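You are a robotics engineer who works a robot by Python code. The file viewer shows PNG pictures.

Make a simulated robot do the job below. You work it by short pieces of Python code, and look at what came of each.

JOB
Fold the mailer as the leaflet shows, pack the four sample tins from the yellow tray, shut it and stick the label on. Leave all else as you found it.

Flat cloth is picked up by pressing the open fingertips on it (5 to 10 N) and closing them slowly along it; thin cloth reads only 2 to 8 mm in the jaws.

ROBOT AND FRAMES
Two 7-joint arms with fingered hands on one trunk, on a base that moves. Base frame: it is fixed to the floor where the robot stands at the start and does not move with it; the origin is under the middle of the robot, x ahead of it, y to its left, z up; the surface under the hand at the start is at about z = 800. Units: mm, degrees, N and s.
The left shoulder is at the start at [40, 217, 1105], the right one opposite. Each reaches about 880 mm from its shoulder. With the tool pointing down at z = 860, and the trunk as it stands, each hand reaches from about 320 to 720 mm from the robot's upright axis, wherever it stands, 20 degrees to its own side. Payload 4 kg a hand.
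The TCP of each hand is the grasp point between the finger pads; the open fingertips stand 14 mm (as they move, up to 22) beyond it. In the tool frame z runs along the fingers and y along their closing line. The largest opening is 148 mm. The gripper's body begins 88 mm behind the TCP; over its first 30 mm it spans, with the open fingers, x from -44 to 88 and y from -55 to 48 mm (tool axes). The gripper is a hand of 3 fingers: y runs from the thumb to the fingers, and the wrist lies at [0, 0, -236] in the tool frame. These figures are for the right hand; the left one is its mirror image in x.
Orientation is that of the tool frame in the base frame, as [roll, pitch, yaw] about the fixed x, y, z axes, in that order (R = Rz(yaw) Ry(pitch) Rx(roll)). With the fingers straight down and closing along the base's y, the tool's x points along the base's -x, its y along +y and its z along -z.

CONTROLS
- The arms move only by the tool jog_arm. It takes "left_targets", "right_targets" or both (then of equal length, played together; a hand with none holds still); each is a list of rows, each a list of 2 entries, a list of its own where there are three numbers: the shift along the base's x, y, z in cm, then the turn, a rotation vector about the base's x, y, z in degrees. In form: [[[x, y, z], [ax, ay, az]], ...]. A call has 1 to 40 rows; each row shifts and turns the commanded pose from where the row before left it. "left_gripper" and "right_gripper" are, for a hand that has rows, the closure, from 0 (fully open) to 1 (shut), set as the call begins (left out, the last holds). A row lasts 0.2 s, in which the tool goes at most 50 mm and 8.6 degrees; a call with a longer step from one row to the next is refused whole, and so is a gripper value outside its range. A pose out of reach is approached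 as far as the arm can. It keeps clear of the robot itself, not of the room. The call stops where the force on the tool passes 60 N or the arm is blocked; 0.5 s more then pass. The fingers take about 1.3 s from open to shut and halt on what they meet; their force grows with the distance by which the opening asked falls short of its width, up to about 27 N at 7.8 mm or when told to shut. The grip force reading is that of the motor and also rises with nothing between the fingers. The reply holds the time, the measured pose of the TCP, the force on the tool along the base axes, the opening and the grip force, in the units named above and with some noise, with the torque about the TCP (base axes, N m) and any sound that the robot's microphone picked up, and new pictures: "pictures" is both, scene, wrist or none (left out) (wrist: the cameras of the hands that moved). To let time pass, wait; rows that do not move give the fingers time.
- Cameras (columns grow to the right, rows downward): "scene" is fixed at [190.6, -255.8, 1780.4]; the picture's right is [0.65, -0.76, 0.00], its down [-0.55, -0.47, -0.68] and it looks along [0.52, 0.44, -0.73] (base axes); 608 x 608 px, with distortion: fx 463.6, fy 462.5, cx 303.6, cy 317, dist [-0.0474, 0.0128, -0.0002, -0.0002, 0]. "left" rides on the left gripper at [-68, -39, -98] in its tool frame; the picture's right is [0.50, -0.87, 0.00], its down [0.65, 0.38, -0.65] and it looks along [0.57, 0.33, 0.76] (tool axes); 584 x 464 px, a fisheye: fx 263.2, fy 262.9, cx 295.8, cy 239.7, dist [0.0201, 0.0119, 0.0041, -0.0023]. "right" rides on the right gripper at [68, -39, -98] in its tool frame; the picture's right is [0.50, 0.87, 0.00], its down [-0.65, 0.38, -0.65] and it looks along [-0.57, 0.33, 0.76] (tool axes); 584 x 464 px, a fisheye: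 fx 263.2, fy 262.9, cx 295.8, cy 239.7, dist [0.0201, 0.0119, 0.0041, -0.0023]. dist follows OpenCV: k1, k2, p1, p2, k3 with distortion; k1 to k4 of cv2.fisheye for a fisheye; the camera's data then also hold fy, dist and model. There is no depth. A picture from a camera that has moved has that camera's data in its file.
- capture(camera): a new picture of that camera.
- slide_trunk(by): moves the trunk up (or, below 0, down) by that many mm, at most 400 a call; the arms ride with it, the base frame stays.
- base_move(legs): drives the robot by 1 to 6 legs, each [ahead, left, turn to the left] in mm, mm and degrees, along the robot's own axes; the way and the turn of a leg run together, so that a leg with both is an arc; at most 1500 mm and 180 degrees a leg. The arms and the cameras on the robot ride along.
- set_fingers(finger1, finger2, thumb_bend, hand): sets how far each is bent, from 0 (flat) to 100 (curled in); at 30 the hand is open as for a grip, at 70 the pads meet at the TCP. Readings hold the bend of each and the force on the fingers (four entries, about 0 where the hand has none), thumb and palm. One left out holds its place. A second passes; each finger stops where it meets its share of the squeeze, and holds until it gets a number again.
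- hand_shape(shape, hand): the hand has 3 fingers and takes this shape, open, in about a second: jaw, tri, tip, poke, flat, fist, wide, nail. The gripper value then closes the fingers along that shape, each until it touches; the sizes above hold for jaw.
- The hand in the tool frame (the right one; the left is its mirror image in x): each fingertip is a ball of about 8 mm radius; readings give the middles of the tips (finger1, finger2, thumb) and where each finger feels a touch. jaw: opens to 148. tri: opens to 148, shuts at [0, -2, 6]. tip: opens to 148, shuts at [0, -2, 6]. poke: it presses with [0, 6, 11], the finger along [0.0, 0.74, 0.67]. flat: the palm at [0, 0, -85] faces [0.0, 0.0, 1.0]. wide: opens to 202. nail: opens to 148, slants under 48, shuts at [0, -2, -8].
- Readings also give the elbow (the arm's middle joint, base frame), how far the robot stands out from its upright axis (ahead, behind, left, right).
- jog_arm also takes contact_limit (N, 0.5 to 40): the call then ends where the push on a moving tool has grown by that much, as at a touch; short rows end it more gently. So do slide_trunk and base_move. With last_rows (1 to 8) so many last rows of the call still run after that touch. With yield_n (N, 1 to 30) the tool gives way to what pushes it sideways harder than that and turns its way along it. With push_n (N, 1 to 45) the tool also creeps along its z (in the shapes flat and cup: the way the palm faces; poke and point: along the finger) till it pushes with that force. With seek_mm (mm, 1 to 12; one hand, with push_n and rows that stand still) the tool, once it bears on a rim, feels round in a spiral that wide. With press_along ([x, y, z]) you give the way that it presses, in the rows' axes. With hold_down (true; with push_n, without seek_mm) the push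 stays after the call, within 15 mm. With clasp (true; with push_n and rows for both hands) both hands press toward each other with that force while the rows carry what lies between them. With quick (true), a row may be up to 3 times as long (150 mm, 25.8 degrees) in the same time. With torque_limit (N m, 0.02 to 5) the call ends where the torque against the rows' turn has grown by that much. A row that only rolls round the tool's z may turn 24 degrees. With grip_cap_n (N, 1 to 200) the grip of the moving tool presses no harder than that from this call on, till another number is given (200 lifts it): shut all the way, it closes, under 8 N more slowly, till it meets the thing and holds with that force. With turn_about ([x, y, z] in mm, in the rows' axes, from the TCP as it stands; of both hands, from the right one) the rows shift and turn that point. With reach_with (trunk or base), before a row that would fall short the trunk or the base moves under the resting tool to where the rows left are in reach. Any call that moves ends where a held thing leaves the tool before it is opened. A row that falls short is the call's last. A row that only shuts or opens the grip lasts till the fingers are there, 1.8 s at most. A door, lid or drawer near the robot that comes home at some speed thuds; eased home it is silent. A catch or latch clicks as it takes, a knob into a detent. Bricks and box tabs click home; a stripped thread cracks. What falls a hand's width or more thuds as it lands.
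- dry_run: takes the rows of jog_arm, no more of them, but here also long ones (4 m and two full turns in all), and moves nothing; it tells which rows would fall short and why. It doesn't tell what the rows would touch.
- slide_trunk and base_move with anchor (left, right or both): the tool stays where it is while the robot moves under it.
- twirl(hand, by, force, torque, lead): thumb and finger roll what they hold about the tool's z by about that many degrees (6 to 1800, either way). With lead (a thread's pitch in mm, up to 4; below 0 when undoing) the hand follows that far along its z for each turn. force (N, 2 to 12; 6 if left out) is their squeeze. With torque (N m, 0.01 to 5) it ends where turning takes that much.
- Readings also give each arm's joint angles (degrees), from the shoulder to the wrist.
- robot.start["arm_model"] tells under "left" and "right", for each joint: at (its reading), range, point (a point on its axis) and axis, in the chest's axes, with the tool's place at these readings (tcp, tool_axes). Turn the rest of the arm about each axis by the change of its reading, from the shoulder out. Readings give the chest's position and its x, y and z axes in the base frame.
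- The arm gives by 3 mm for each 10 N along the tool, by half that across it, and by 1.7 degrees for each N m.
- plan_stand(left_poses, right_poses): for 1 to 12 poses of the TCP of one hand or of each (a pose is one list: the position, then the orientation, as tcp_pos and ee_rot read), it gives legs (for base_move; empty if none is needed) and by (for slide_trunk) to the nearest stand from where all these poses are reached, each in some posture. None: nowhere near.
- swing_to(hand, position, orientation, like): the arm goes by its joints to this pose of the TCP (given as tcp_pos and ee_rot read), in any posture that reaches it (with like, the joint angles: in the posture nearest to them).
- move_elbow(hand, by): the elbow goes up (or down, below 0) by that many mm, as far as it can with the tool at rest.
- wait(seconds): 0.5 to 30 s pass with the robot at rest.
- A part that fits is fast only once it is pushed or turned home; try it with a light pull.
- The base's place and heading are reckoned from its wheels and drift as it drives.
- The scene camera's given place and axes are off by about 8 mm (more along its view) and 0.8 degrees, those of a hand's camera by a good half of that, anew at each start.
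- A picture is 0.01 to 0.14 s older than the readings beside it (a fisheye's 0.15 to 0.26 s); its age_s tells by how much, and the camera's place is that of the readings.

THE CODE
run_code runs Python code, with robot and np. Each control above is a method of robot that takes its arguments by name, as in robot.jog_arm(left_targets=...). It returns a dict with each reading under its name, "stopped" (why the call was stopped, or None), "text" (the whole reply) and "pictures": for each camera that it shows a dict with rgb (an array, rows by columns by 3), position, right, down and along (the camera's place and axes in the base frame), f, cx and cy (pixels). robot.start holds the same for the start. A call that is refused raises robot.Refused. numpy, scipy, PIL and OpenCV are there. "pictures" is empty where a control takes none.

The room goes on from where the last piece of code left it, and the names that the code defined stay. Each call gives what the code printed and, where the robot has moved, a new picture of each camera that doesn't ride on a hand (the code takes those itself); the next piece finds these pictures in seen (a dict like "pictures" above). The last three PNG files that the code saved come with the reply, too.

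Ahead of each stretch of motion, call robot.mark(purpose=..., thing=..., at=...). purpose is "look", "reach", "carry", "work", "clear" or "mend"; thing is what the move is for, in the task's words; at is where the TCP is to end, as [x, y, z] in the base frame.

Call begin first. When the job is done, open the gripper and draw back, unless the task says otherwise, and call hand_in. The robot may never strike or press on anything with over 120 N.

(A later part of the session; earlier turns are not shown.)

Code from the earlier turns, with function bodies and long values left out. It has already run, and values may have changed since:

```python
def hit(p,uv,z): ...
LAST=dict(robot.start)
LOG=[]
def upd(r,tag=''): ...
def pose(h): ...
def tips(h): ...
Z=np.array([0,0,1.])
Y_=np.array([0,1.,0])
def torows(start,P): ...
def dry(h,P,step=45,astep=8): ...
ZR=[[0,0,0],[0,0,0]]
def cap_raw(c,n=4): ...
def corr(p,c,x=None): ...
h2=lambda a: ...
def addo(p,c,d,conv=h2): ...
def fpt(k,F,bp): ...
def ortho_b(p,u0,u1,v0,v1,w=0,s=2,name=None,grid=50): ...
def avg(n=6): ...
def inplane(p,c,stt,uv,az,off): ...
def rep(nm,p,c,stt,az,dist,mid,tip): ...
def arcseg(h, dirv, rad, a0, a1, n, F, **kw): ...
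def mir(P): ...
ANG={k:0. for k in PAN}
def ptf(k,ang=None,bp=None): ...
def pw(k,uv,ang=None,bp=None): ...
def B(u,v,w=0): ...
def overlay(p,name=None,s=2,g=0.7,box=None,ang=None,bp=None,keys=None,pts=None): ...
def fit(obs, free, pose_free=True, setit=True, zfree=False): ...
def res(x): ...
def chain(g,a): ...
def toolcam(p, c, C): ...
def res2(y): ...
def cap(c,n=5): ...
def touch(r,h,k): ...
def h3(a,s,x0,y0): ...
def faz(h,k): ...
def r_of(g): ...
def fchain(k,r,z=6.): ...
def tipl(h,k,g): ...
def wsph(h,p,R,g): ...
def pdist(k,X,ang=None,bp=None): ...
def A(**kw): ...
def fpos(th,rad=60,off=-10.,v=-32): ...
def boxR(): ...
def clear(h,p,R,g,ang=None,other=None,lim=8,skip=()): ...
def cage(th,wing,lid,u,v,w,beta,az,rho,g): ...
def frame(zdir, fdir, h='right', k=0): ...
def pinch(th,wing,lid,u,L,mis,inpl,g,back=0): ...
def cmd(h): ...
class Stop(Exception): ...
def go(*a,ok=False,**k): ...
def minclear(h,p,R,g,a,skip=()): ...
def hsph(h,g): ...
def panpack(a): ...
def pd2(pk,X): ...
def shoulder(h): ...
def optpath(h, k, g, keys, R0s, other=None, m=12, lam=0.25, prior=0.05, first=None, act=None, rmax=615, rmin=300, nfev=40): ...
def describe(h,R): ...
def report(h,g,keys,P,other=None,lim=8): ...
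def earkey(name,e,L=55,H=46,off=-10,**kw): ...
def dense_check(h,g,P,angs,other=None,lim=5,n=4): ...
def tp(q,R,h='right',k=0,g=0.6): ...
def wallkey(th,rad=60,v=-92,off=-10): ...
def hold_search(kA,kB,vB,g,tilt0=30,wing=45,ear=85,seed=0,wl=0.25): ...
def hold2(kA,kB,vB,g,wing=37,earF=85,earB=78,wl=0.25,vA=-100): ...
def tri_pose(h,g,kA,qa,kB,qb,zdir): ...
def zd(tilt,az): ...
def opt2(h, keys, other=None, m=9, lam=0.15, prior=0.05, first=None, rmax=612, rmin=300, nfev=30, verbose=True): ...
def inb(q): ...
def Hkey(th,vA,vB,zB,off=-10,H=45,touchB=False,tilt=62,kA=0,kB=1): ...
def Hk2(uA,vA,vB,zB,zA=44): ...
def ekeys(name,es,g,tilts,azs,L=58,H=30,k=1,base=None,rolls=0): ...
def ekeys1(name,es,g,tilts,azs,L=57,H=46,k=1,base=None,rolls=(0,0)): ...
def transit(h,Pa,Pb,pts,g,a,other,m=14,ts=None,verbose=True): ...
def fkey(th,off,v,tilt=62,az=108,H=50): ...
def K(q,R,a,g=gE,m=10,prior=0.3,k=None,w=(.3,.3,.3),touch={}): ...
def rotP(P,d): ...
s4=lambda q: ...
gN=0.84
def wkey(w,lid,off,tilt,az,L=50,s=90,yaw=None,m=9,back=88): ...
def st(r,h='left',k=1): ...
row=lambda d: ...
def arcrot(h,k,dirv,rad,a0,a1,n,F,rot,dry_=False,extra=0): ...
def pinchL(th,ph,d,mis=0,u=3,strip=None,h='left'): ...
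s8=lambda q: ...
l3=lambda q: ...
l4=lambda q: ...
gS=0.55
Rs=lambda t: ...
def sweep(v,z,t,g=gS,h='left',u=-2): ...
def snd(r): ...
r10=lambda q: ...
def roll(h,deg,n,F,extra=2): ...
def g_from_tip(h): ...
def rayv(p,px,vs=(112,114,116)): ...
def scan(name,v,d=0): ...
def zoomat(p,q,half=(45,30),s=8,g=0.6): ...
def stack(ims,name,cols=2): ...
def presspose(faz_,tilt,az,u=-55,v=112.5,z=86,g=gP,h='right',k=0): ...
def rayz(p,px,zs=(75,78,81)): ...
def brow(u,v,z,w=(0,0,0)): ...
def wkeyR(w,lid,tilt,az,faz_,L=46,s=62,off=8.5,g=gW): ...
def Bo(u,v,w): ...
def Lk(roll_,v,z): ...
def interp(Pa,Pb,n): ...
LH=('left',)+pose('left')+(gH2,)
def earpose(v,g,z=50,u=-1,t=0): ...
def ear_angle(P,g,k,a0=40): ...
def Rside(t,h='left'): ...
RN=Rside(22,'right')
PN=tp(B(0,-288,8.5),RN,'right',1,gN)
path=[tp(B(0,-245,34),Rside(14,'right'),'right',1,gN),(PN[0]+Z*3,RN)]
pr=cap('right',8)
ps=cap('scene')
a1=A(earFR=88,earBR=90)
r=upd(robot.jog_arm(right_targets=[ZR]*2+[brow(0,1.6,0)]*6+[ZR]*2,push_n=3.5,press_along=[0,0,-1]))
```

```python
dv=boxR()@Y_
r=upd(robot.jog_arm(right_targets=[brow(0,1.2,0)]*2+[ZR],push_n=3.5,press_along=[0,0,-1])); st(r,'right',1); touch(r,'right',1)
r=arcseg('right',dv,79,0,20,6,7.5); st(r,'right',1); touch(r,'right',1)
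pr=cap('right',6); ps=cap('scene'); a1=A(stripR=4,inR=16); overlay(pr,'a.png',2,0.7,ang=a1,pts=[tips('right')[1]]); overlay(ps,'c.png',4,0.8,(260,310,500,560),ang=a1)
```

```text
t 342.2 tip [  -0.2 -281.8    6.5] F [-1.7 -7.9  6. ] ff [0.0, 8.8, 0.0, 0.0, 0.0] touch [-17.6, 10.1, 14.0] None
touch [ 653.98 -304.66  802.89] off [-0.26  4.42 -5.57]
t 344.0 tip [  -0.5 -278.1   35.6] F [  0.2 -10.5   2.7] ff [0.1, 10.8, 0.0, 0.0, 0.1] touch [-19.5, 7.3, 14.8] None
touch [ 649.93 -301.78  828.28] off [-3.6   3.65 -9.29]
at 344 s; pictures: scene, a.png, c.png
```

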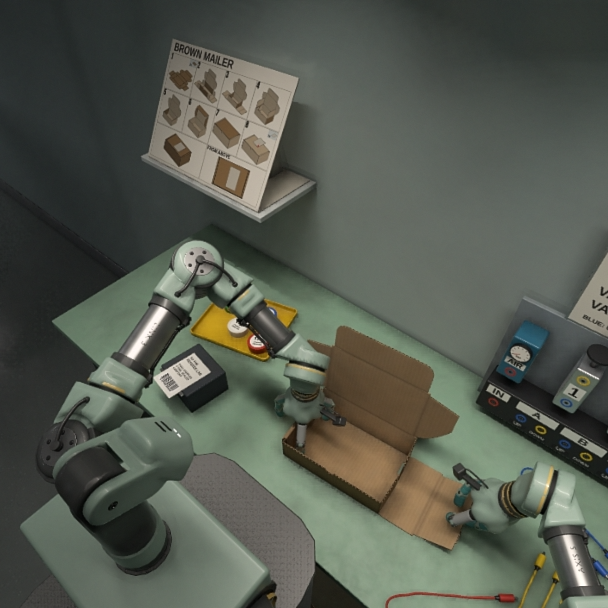

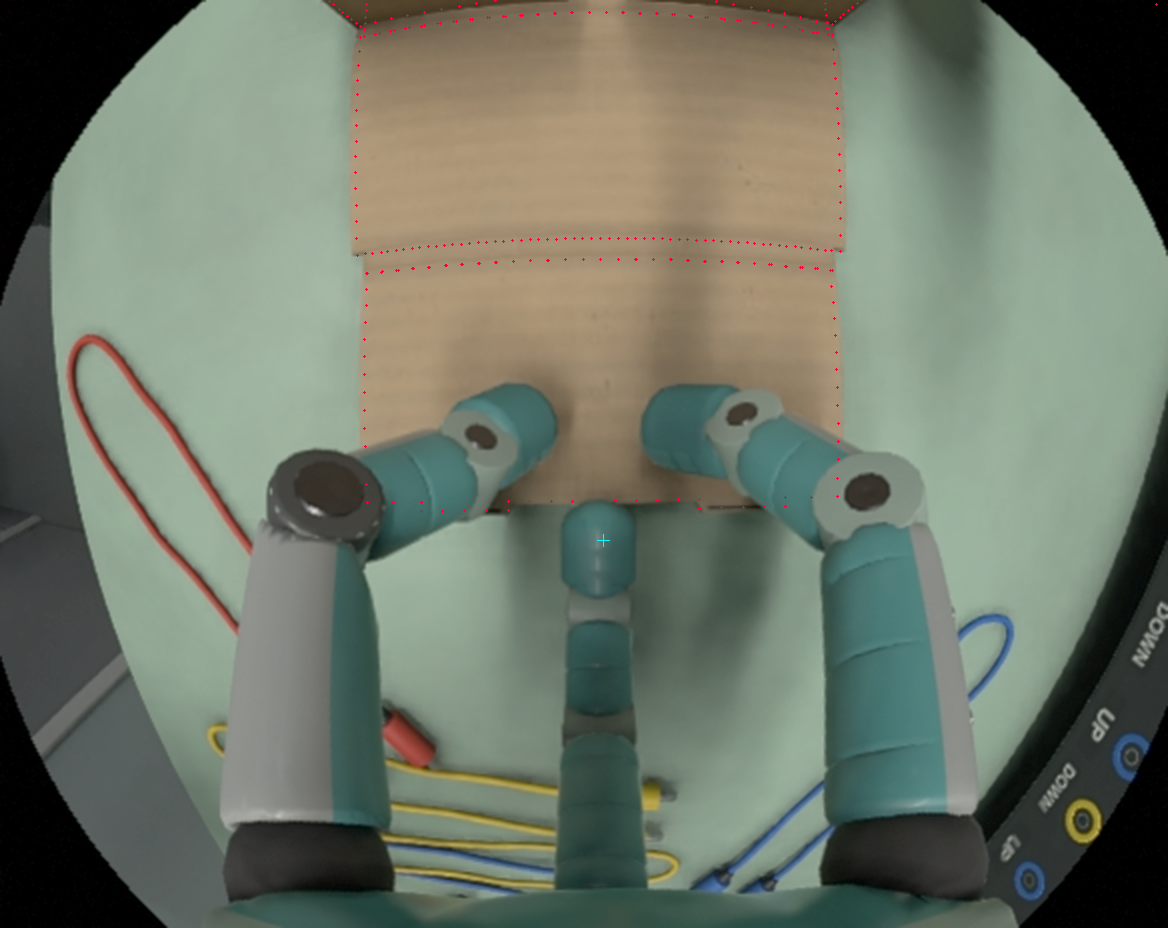

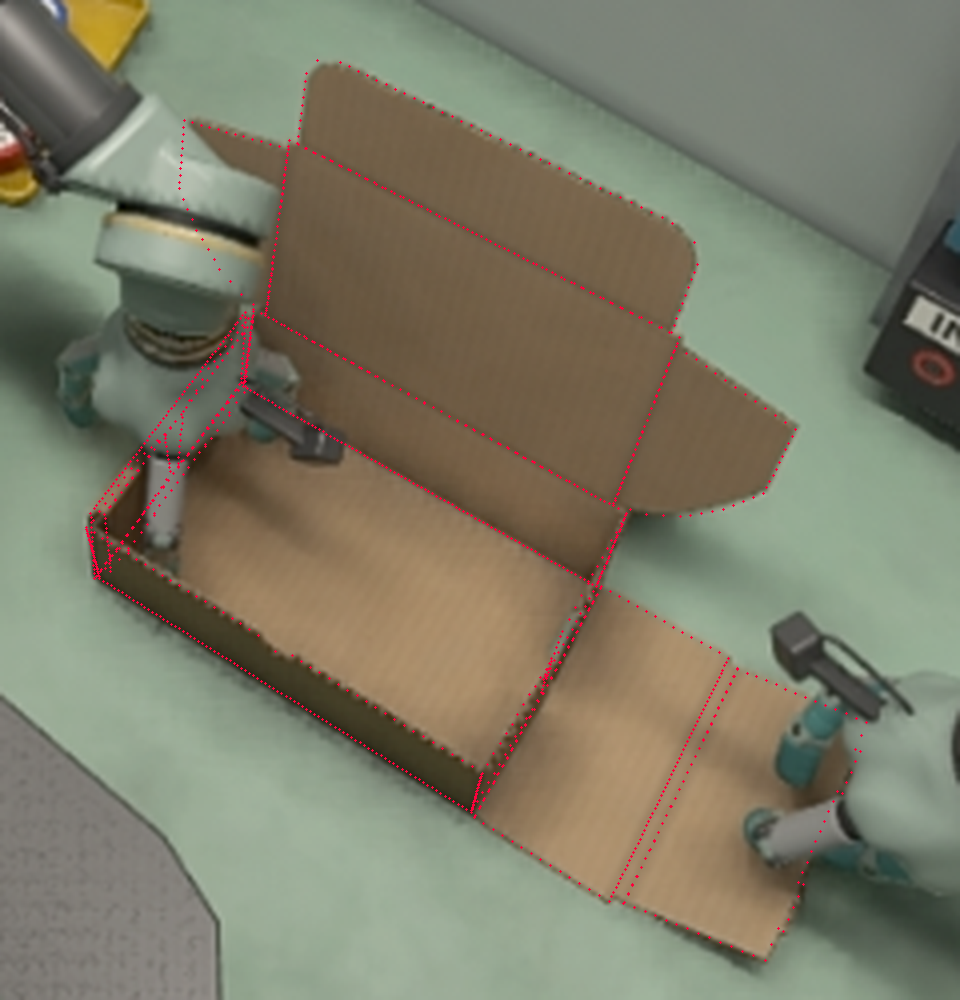

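```python
r=arcrot('right',1,dv,80,20,45,6,6.5,14); st(r,'right',1)
assert LAST['right_finger forces'][1]>2
r=arcrot('right',1,dv,80,45,72,6,5.5,16); st(r,'right',1)
r=upd(robot.jog_arm(right_targets=[ZR]*6)); st(r,'right',1); print(describe('right',pose('right')[1]))
pr=cap('right',6); ps=cap('scene'); a1=A(stripR=10,inR=62); overlay(pr,'a.png',2,0.7,ang=a1,pts=[tips('right')[1]]); overlay(ps,'c.png',4,0.8,(260,310,500,560),ang=a1)
```

```text
t 345.8 tip [   0.4 -249.1   68.9] F [-0.4  0.   0.6] ff [0.0, 0.0, 0.0, 0.0, 0.0] touch None None
Traceback (most recent call last):
  File "code184", line 2, in <module>
    assert LAST['right_finger forces'][1]>2
           ^^^^^^^^^^^^^^^^^^^^^^^^^^^^^^^^
AssertionError
at 346 s; pictures: scene
```

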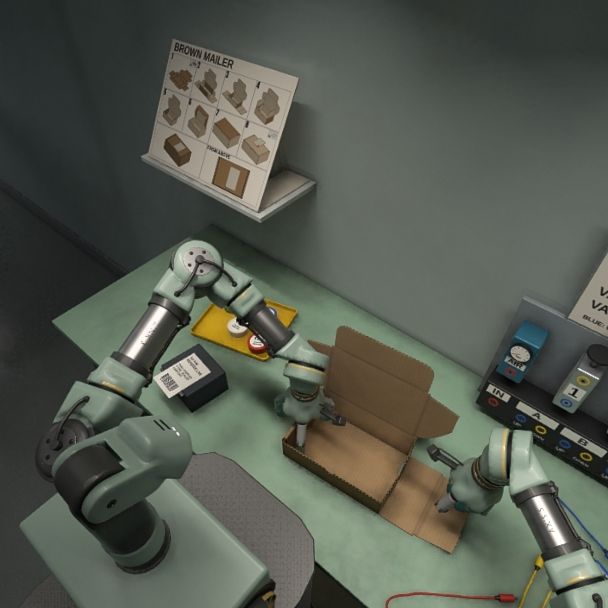

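```python
pr=cap('right',6); ps=cap('scene'); a1=A(stripR=0,inR=5); overlay(pr,'a.png',2,0.7,ang=a1,pts=[tips('right')[1]]); overlay(ps,'c.png',6,0.8,(360,430,490,570),ang=a1); print(describe('right',pose('right')[1])); print(LOG[-1][1]['text'])
```

```text
tilt 8 az 275
clock: 345.8
left_tcp_pos: [612.4, 90.5, 817.7]
left_ee_rot: [178.7, -1.7, 125.5]
left_force: [0.3, 2.8, 29.1]
left_still pressing with: 30
left_wrist_torque: [-1.05, 0.19, 0.02]
left_grip_width: 104.7
left_finger_force: 0.6
left_shape: jaw
left_bend: [42.0, 42.0, 42.0]
left_finger forces: [12.4, 0.0, 0.1, 0.1, 17.3, 0.0]
left_fingertips: [[-50.9, 31.2, 4.9], [52.3, 29.7, 7.0], [-0.1, -60.9, 6.4]]
left_touch: [[-56.3, 27.6, 13.9], -, [-5.1, -66.6, 13.2]]
left_joint angles: [108.7, 19.2, -125.6, 112.2, -102.2, 69.3, -78.2]
left_elbow: [561.2, 312.3, 1204.4]
right_tcp_pos: [650.2, -265.3, 875.3]
right_ee_rot: [-176.1, -7.0, 65.7]
right_force: [-0.4, 0.0, 0.6]
right_wrist_torque: [0.0, -0.01, 0.02]
right_grip_width: 22.4
right_finger_force: 0.0
right_shape: jaw
right_bend: [64.0, 69.0, 64.0]
right_finger forces: [0.0, 0.0, 0.0, 0.0, 0.0, 0.0]
right_fingertips: [[17.1, 10.3, 5.9], [-10.2, 5.9, 2.8], [-0.6, -19.7, 5.8]]
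right_joint angles: [89.3, 54.9, -88.3, 106.7, -116.7, 103.1, -136.5]
right_elbow: [455.1, -498.8, 1106.8]
right joints allow a turn about the tool's z of: [340.0, -40.0]
trunk travel left (down, up): [-277.0, 229.0]
robot x, y, heading: [182.4, -3.8, -0.2]
stands out: [527.0, 276.0, 384.0, 567.0]
chest position: [182.7, 0.4, 1105.7]
chest axes: [[1.0, 0.0006, -0.002], [-0.0006, 1.0, 0.0007], [0.002, -0.0007, 1.0]]
at 346 s; pictures: a.png, c.png
```

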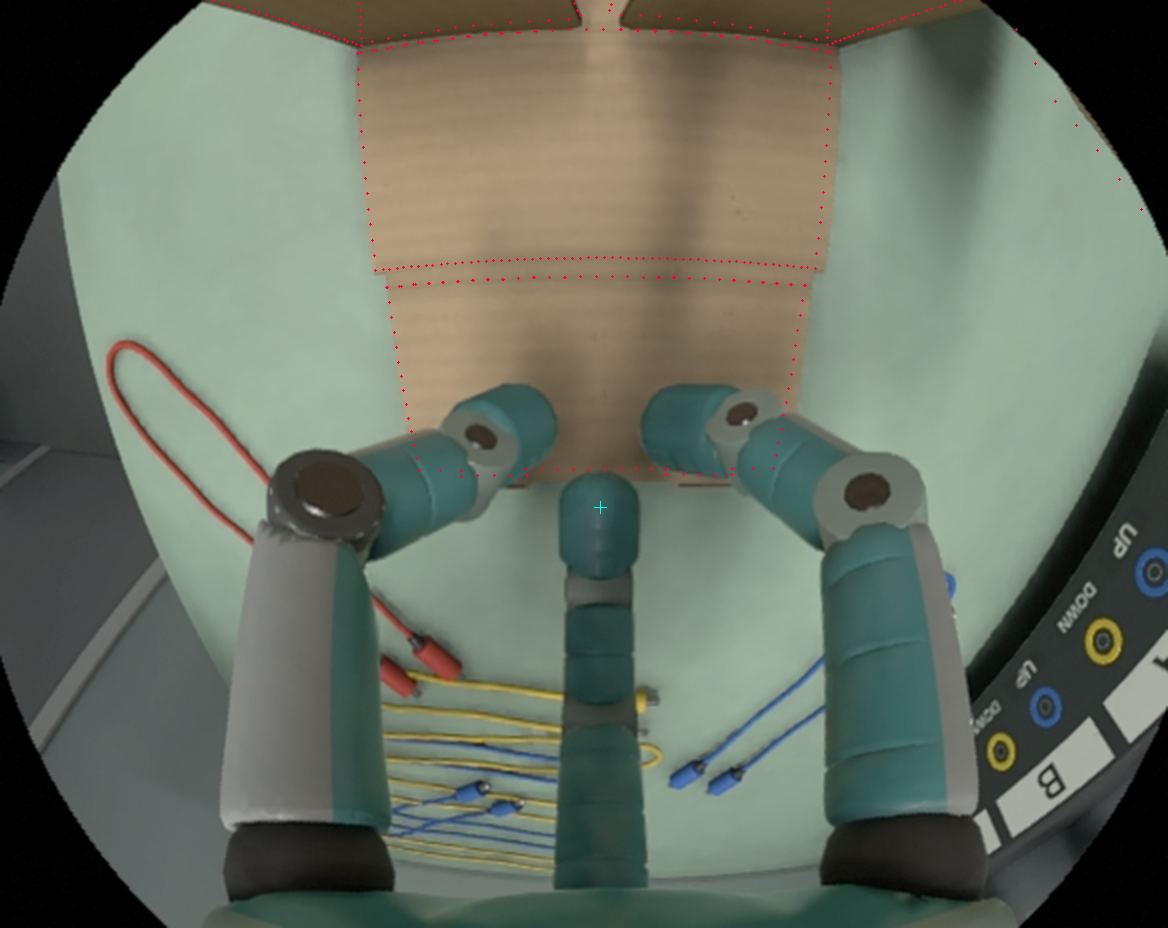

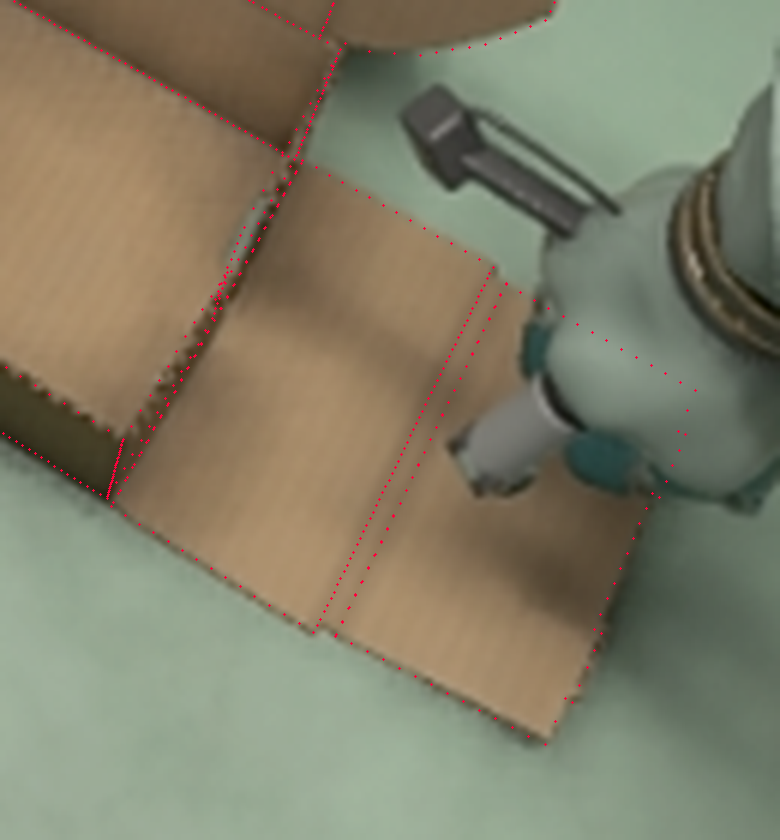

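```python
gK=0.70
def sw(v,z,t,g=gK,u=-1): return sweep(v,z,t,g,'right',u)
a1=A(stripR=0,inR=10)
path=[sw(280,46,26),sw(293,18,41),sw(291,8.5,45)]
dense_check('right',gK,[pose('right')]+path,a1,LH,8); print(dry('right',path))
robot.mark(purpose='mend',thing='finger under the edge of the right side panel',at=path[-1][0].round().tolist())
r=go(right=path,step=18,rg=gK,still=2); st(r,'right',1); print(LAST['right_bend'])
pr=cap('right',6); ps=cap('scene'); overlay(pr,'a.png',2,0.7,ang=a1,pts=[tips('right')[1]]); overlay(ps,'c.png',6,0.8,(360,430,490,570),ang=a1)
```

```text
{'2:table/f1T': 2.0}
every row is in reach
right fingertips at the last pose, as now bent (base frame): [[668.0, -289.0, 839.0], [653.0, -309.0, 826.0], [634.0, -293.0, 839.0]]
t 347.9 tip [  -0.9 -293.1    9. ] F [-0.1 -1.1 -0.4] ff [0.0, 0.1, 0.0, 0.0, 0.1] touch None None
[58.0, 58.0, 58.0]
at 348 s; pictures: scene, a.png, c.png
```

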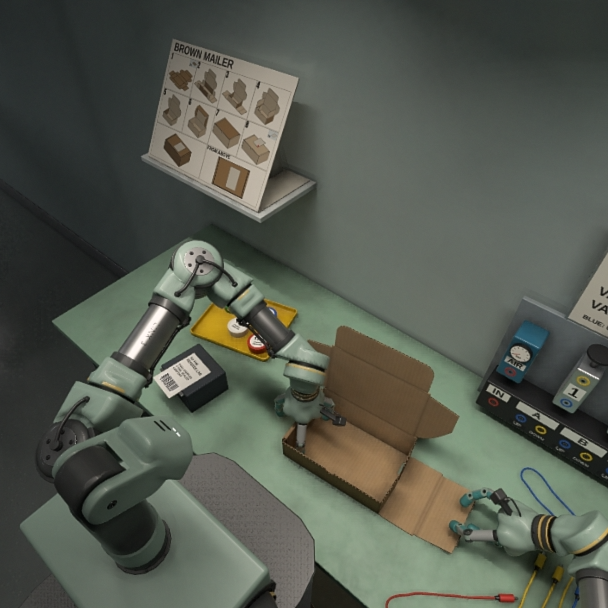

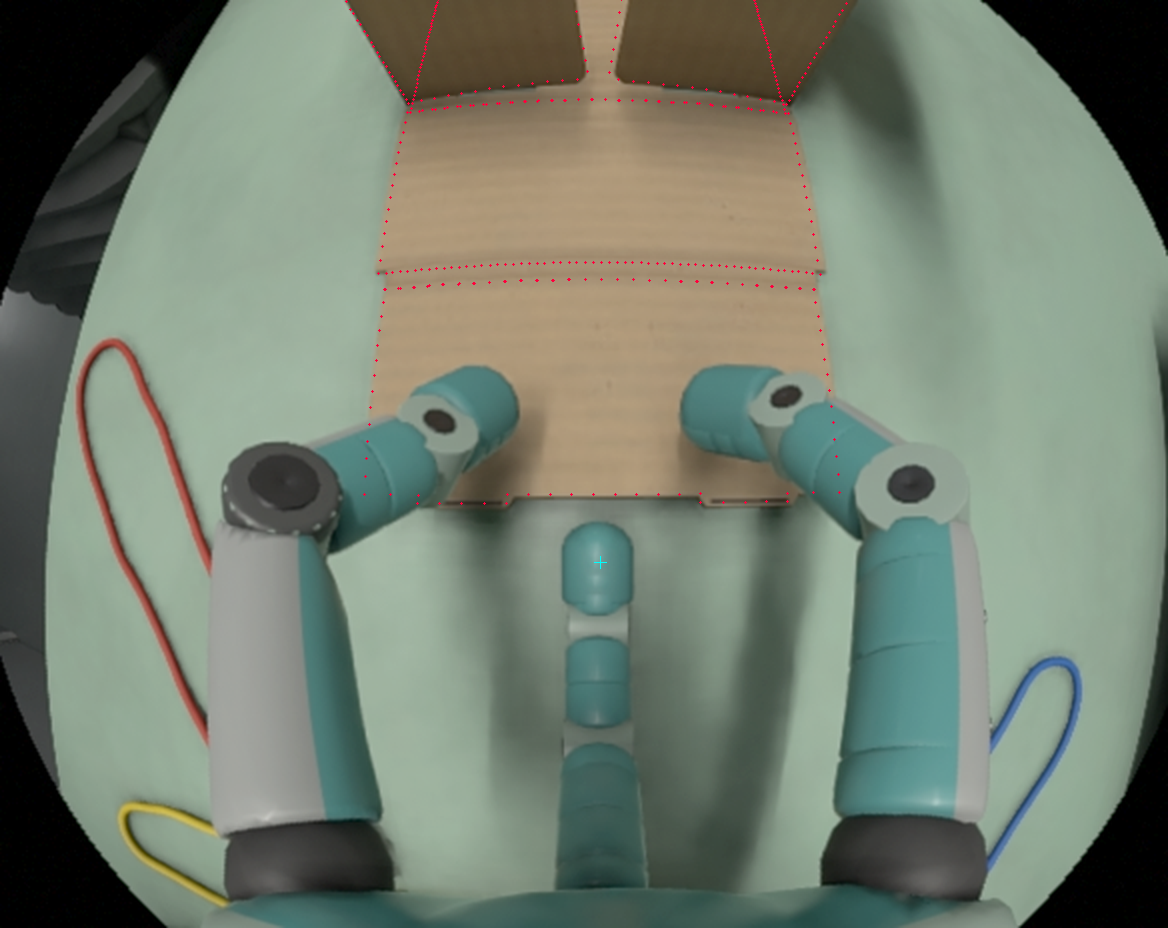

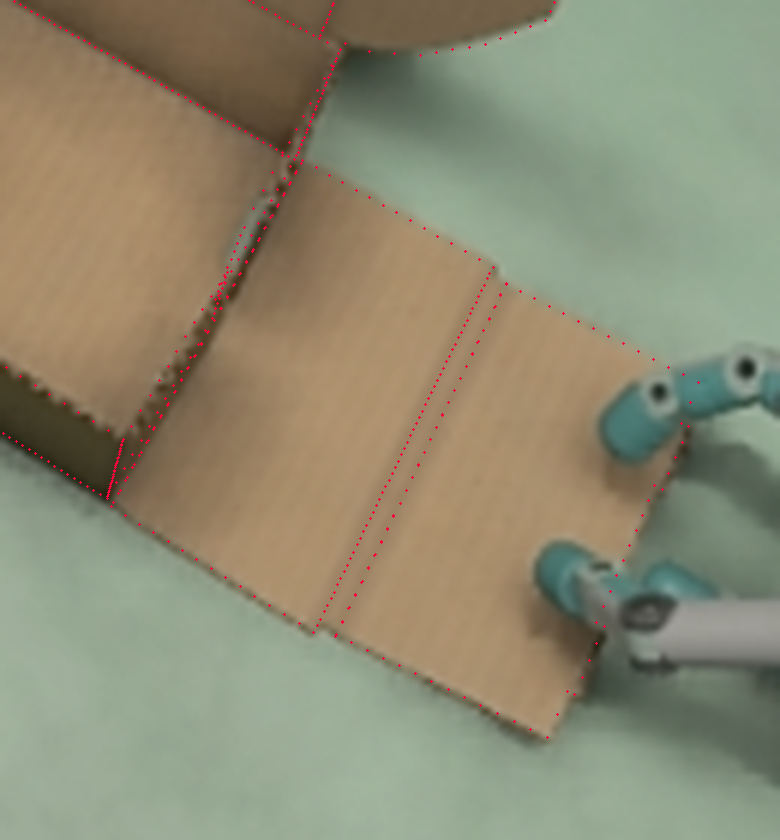

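```python
robot.mark(purpose='work',thing='right side wall: lift the whole flap',at=sw(108,136,82)[0].round().tolist())
path=[sw(283.5,7,45),sw(280.5,9,45),sw(277,19,46),sw(271,29,47),sw(260,38,49),sw(249,46,52)]
r=go(right=path,step=5,astep=3,still=1); st(r,'right',1); touch(r,'right',1); print(LAST['left_force'])
pr=cap('right',6); ps=cap('scene'); a1=A(outR=12,stripR=8,inR=15); overlay(pr,'a.png',2,0.7,ang=a1,pts=[tips('right')[1]]); overlay(ps,'c.png',6,0.8,(360,430,490,570),ang=a1)
```

```text
t 351.3 tip [  -1.6 -248.4   45.2] F [-0.2 -1.6 -0.7] ff [0.0, 1.3, 0.0, 0.0, 0.0] touch [-21.3, 11.8, 5.9] None
touch [ 648.53 -272.15  852.04] off [-0.81  3.89  4.85]
[0.1, 4.3, 30.4]
at 351 s; pictures: scene, a.png, c.png
```

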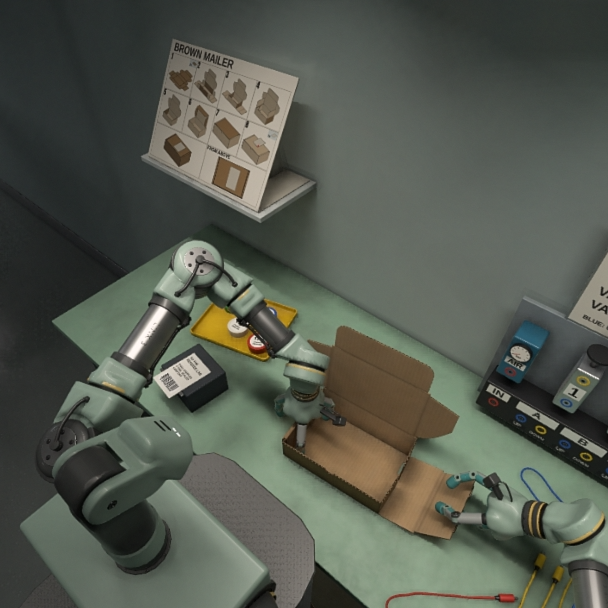

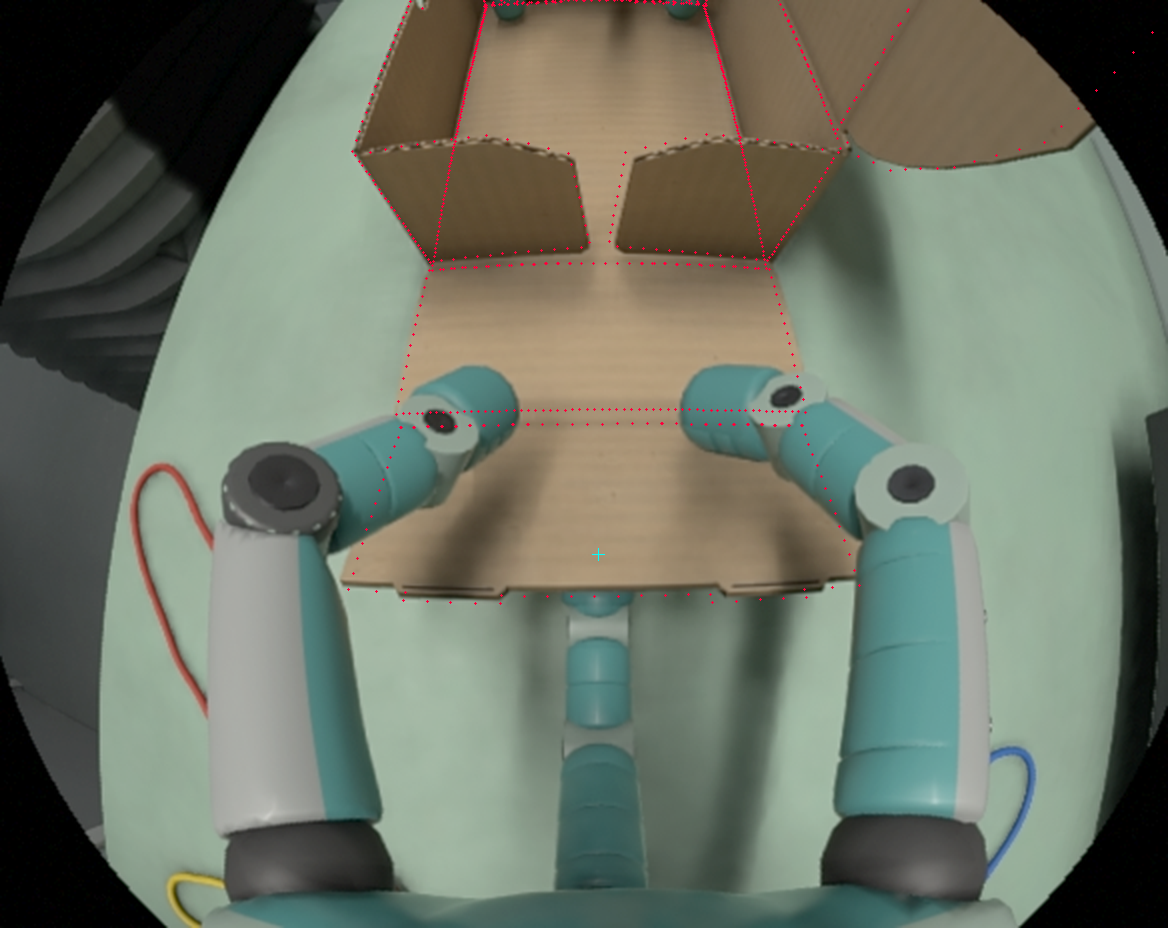

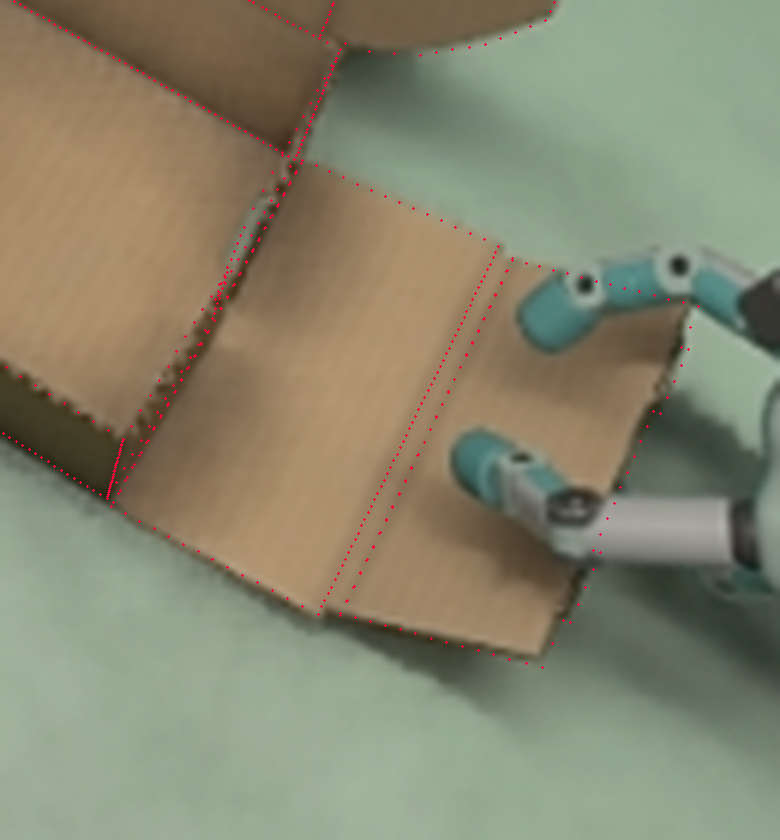

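```python
gK=0.6
def arc(psi,rho,t,g=gK): return sw(120+rho*np.cos(np.radians(psi)),rho*np.sin(np.radians(psi)),t,g)
path=[arc(28,131,55),arc(42,128,61),arc(56,127,67)]
print(dry('right',path+[arc(75,127,74),arc(98,126,78)]))
r=go(right=path,step=14,astep=4,rg=gK,still=1); st(r,'right',1); touch(r,'right',1); print(LAST['right_finger forces'])
pr=cap('right',6); ps=cap('scene'); a1=A(outR=42,stripR=12,inR=25); overlay(pr,'a.png',2,0.7,ang=a1,pts=[tips('right')[1]]); overlay(ps,'c.png',6,0.8,(360,410,490,550),ang=a1)
```

```text
every row is in reach
right fingertips at the last pose, as now bent (base frame): [[659.0, -117.0, 979.0], [635.0, -129.0, 935.0], [607.0, -123.0, 979.0]]
t 353.4 tip [  -1.7 -191.2  106.1] F [ 0.3 -1.5 -0.5] ff [0.1, 1.1, 0.1, 0.0, 0.0] touch [-32.4, 16.6, 15.0] None
touch [ 640.33 -210.78  905.66] off [-2.88  8.38 -2.45]
[0.1, 1.1, 0.1, 0.0, 0.0, 0.0]
at 353 s; pictures: scene, a.png, c.png
```

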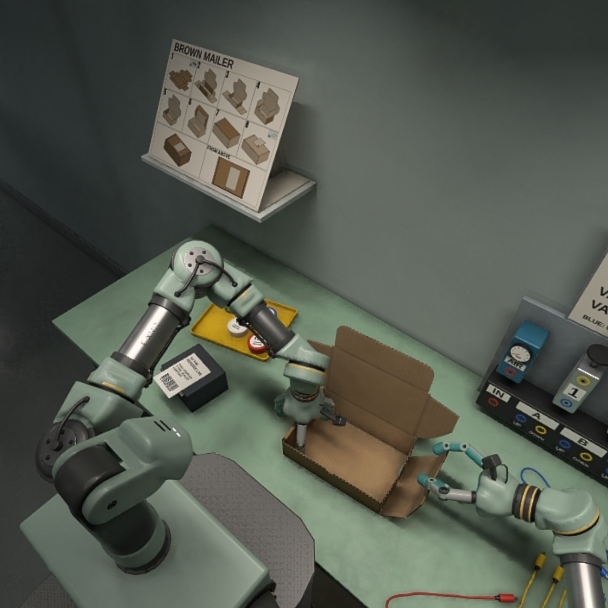

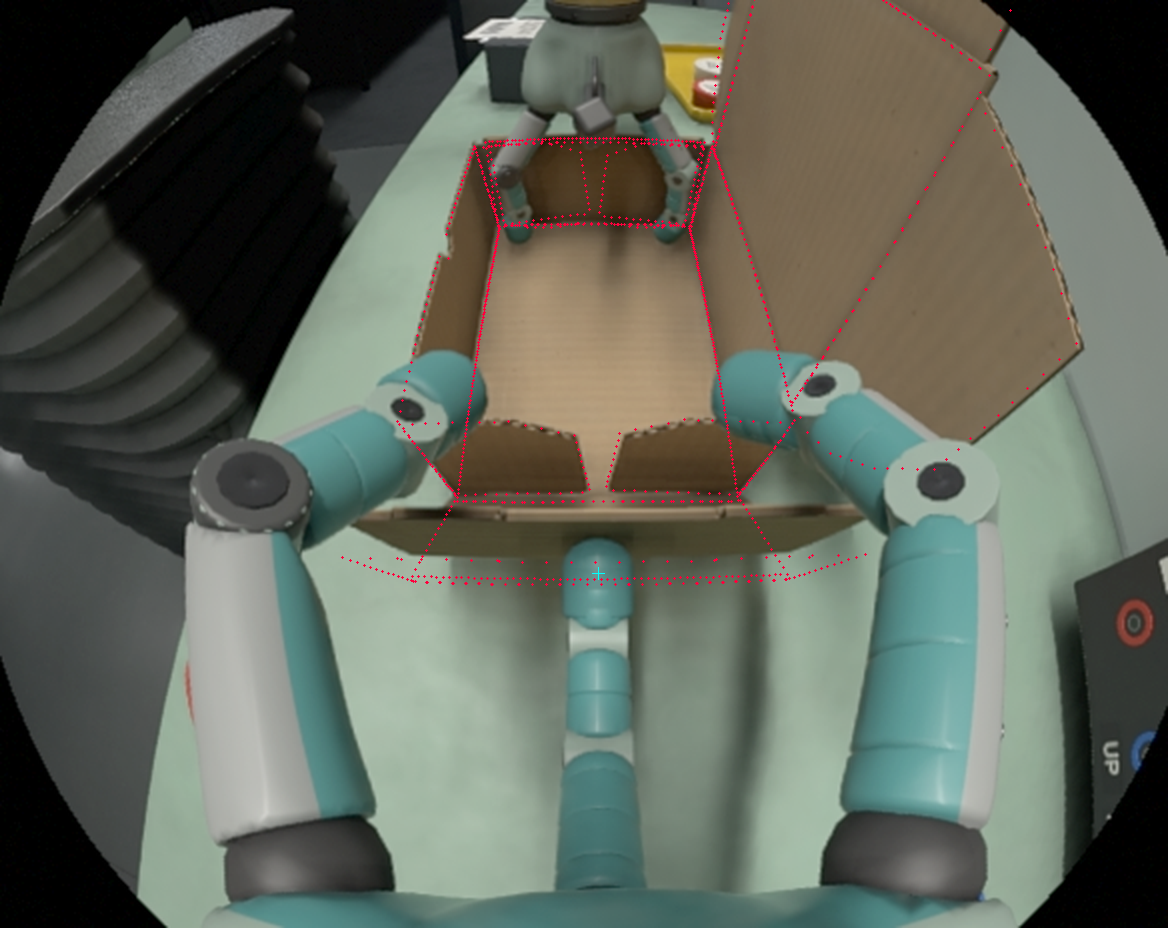

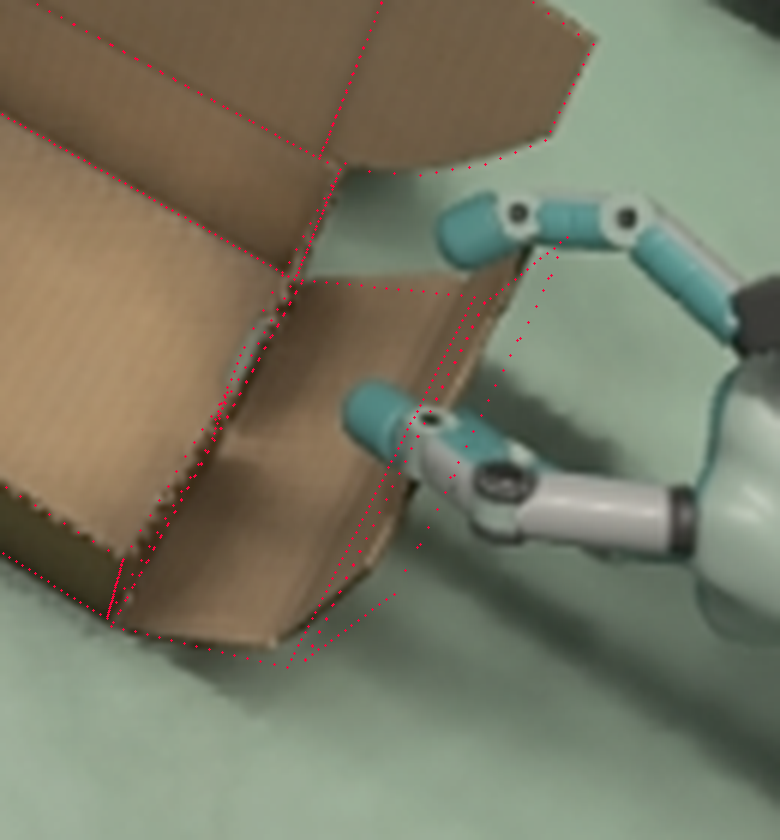

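```python
path=[arc(76,127,74),arc(96,126,78),sw(118,104,78),sw(129.5,86,76),sw(131.5,70,72)]
r=go(right=path,step=13,astep=4,still=1); st(r,'right',1); touch(r,'right',1); print(LAST['right_finger forces'],LAST['left_force'])
pr=cap('right',6); ps=cap('scene'); a1=A(outR=90,stripR=8,inR=12); overlay(pr,'a.png',2,0.7,ang=a1,pts=[tips('right')[1]]); overlay(ps,'c.png',6,0.8,(340,400,470,540),ang=a1)
pl=cap('left',4)
```

```text
t 356.7 tip [  -0.2 -132.8   67.5] F [-0.2 -0.7  1.3] ff [0.3, 0.0, 0.1, 0.0, 0.7] touch None None
[0.3, 0.0, 0.1, 0.0, 0.7, 0.1] [-0.2, 3.9, 30.4]
at 357 s; pictures: scene, a.png, c.png
```

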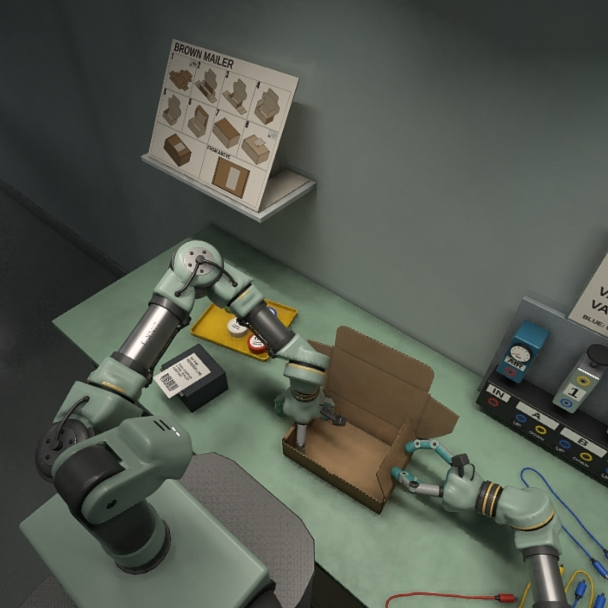

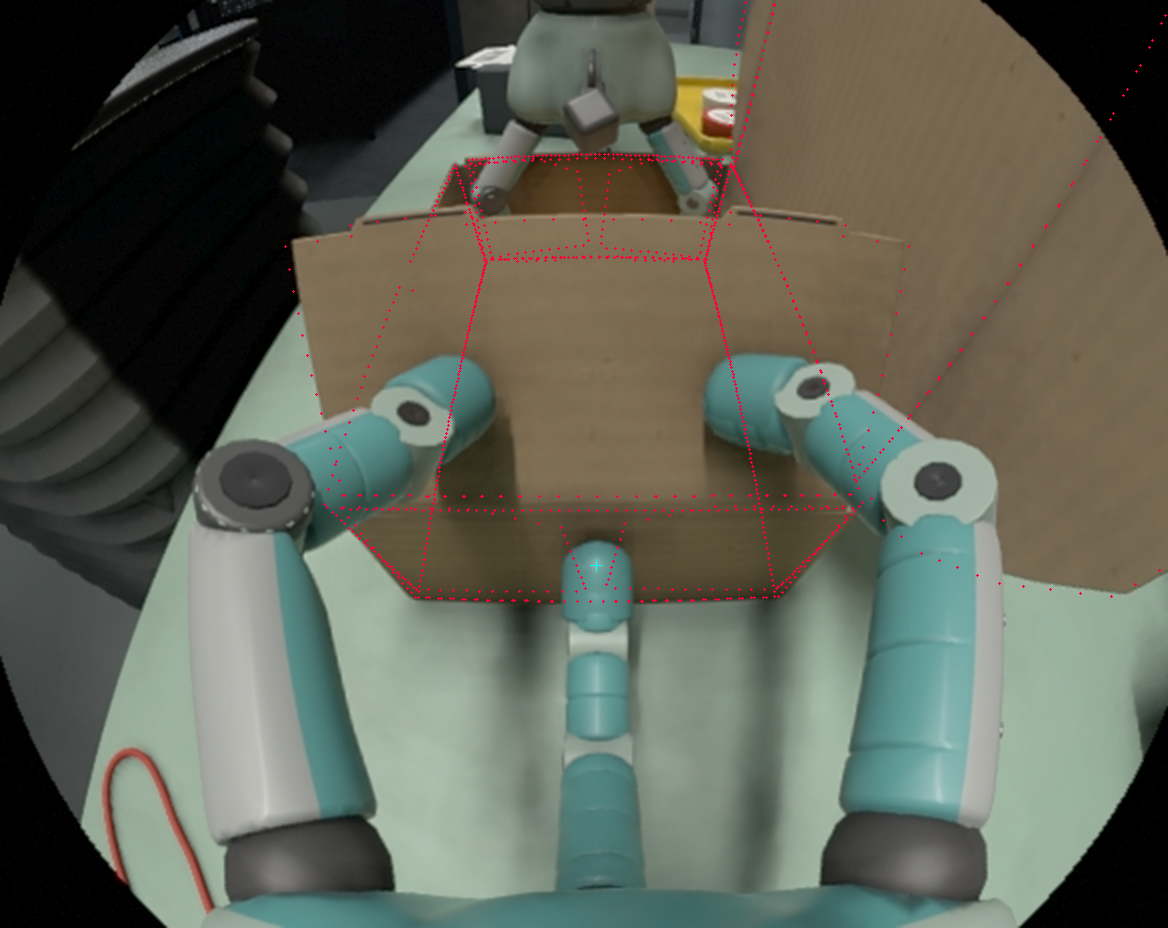

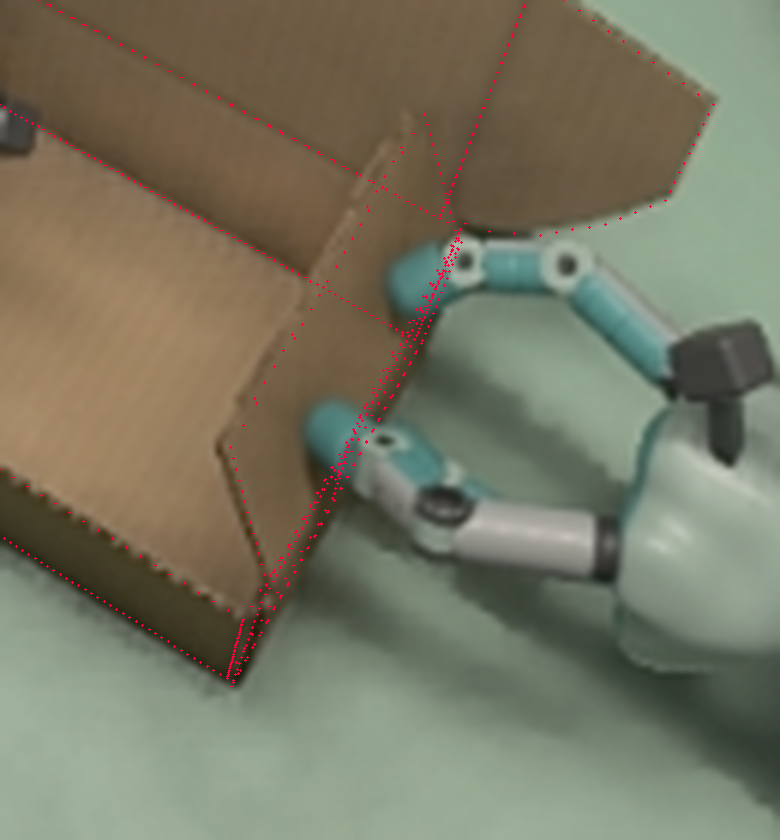

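```python
robot.mark(purpose='work',thing='right inner wall: fold it over and down',at=sw(131.5,43,0,gS)[0].round().tolist())
path=[sw(131.5,59,58,gS),sw(131.5,55.5,42,gS),sw(131.5,52,25,gS)]
print(dry('right',path+[sw(131.5,46,10,gS),sw(131.5,43,0,gS)]))
r=go(right=path,step=12,astep=4.5,rg=gS,still=1); st(r,'right',1); print(LAST['right_finger forces'],LAST['left_force'],r.get('right_touch'))
pr=cap('right',6); ps=cap('scene'); a1=A(outR=90,stripR=60,inR=42); overlay(pr,'a.png',2,0.7,ang=a1,pts=[tips('right')[1]]); overlay(ps,'c.png',6,0.8,(340,400,470,540),ang=a1)
```

```text
every row is in reach
right fingertips at the last pose, as now bent (base frame): [[657.0, -101.0, 847.0], [637.0, -149.0, 847.0], [605.0, -106.0, 847.0]]
t 359.9 tip [  -0.6 -131.3   51. ] F [-0.3 -0.2  2.5] ff [2.2, 0.8, 0.1, 0.1, 0.1] touch [-30.8, 17.2, 9.7] None
[2.2, 0.8, 0.1, 0.1, 0.1, 0.0] [-0.1, 2.7, 29.2] [[33.7, 24.8, 15.5], [-30.8, 17.2, 9.7], None]
at 360 s; pictures: scene, a.png, c.png
```

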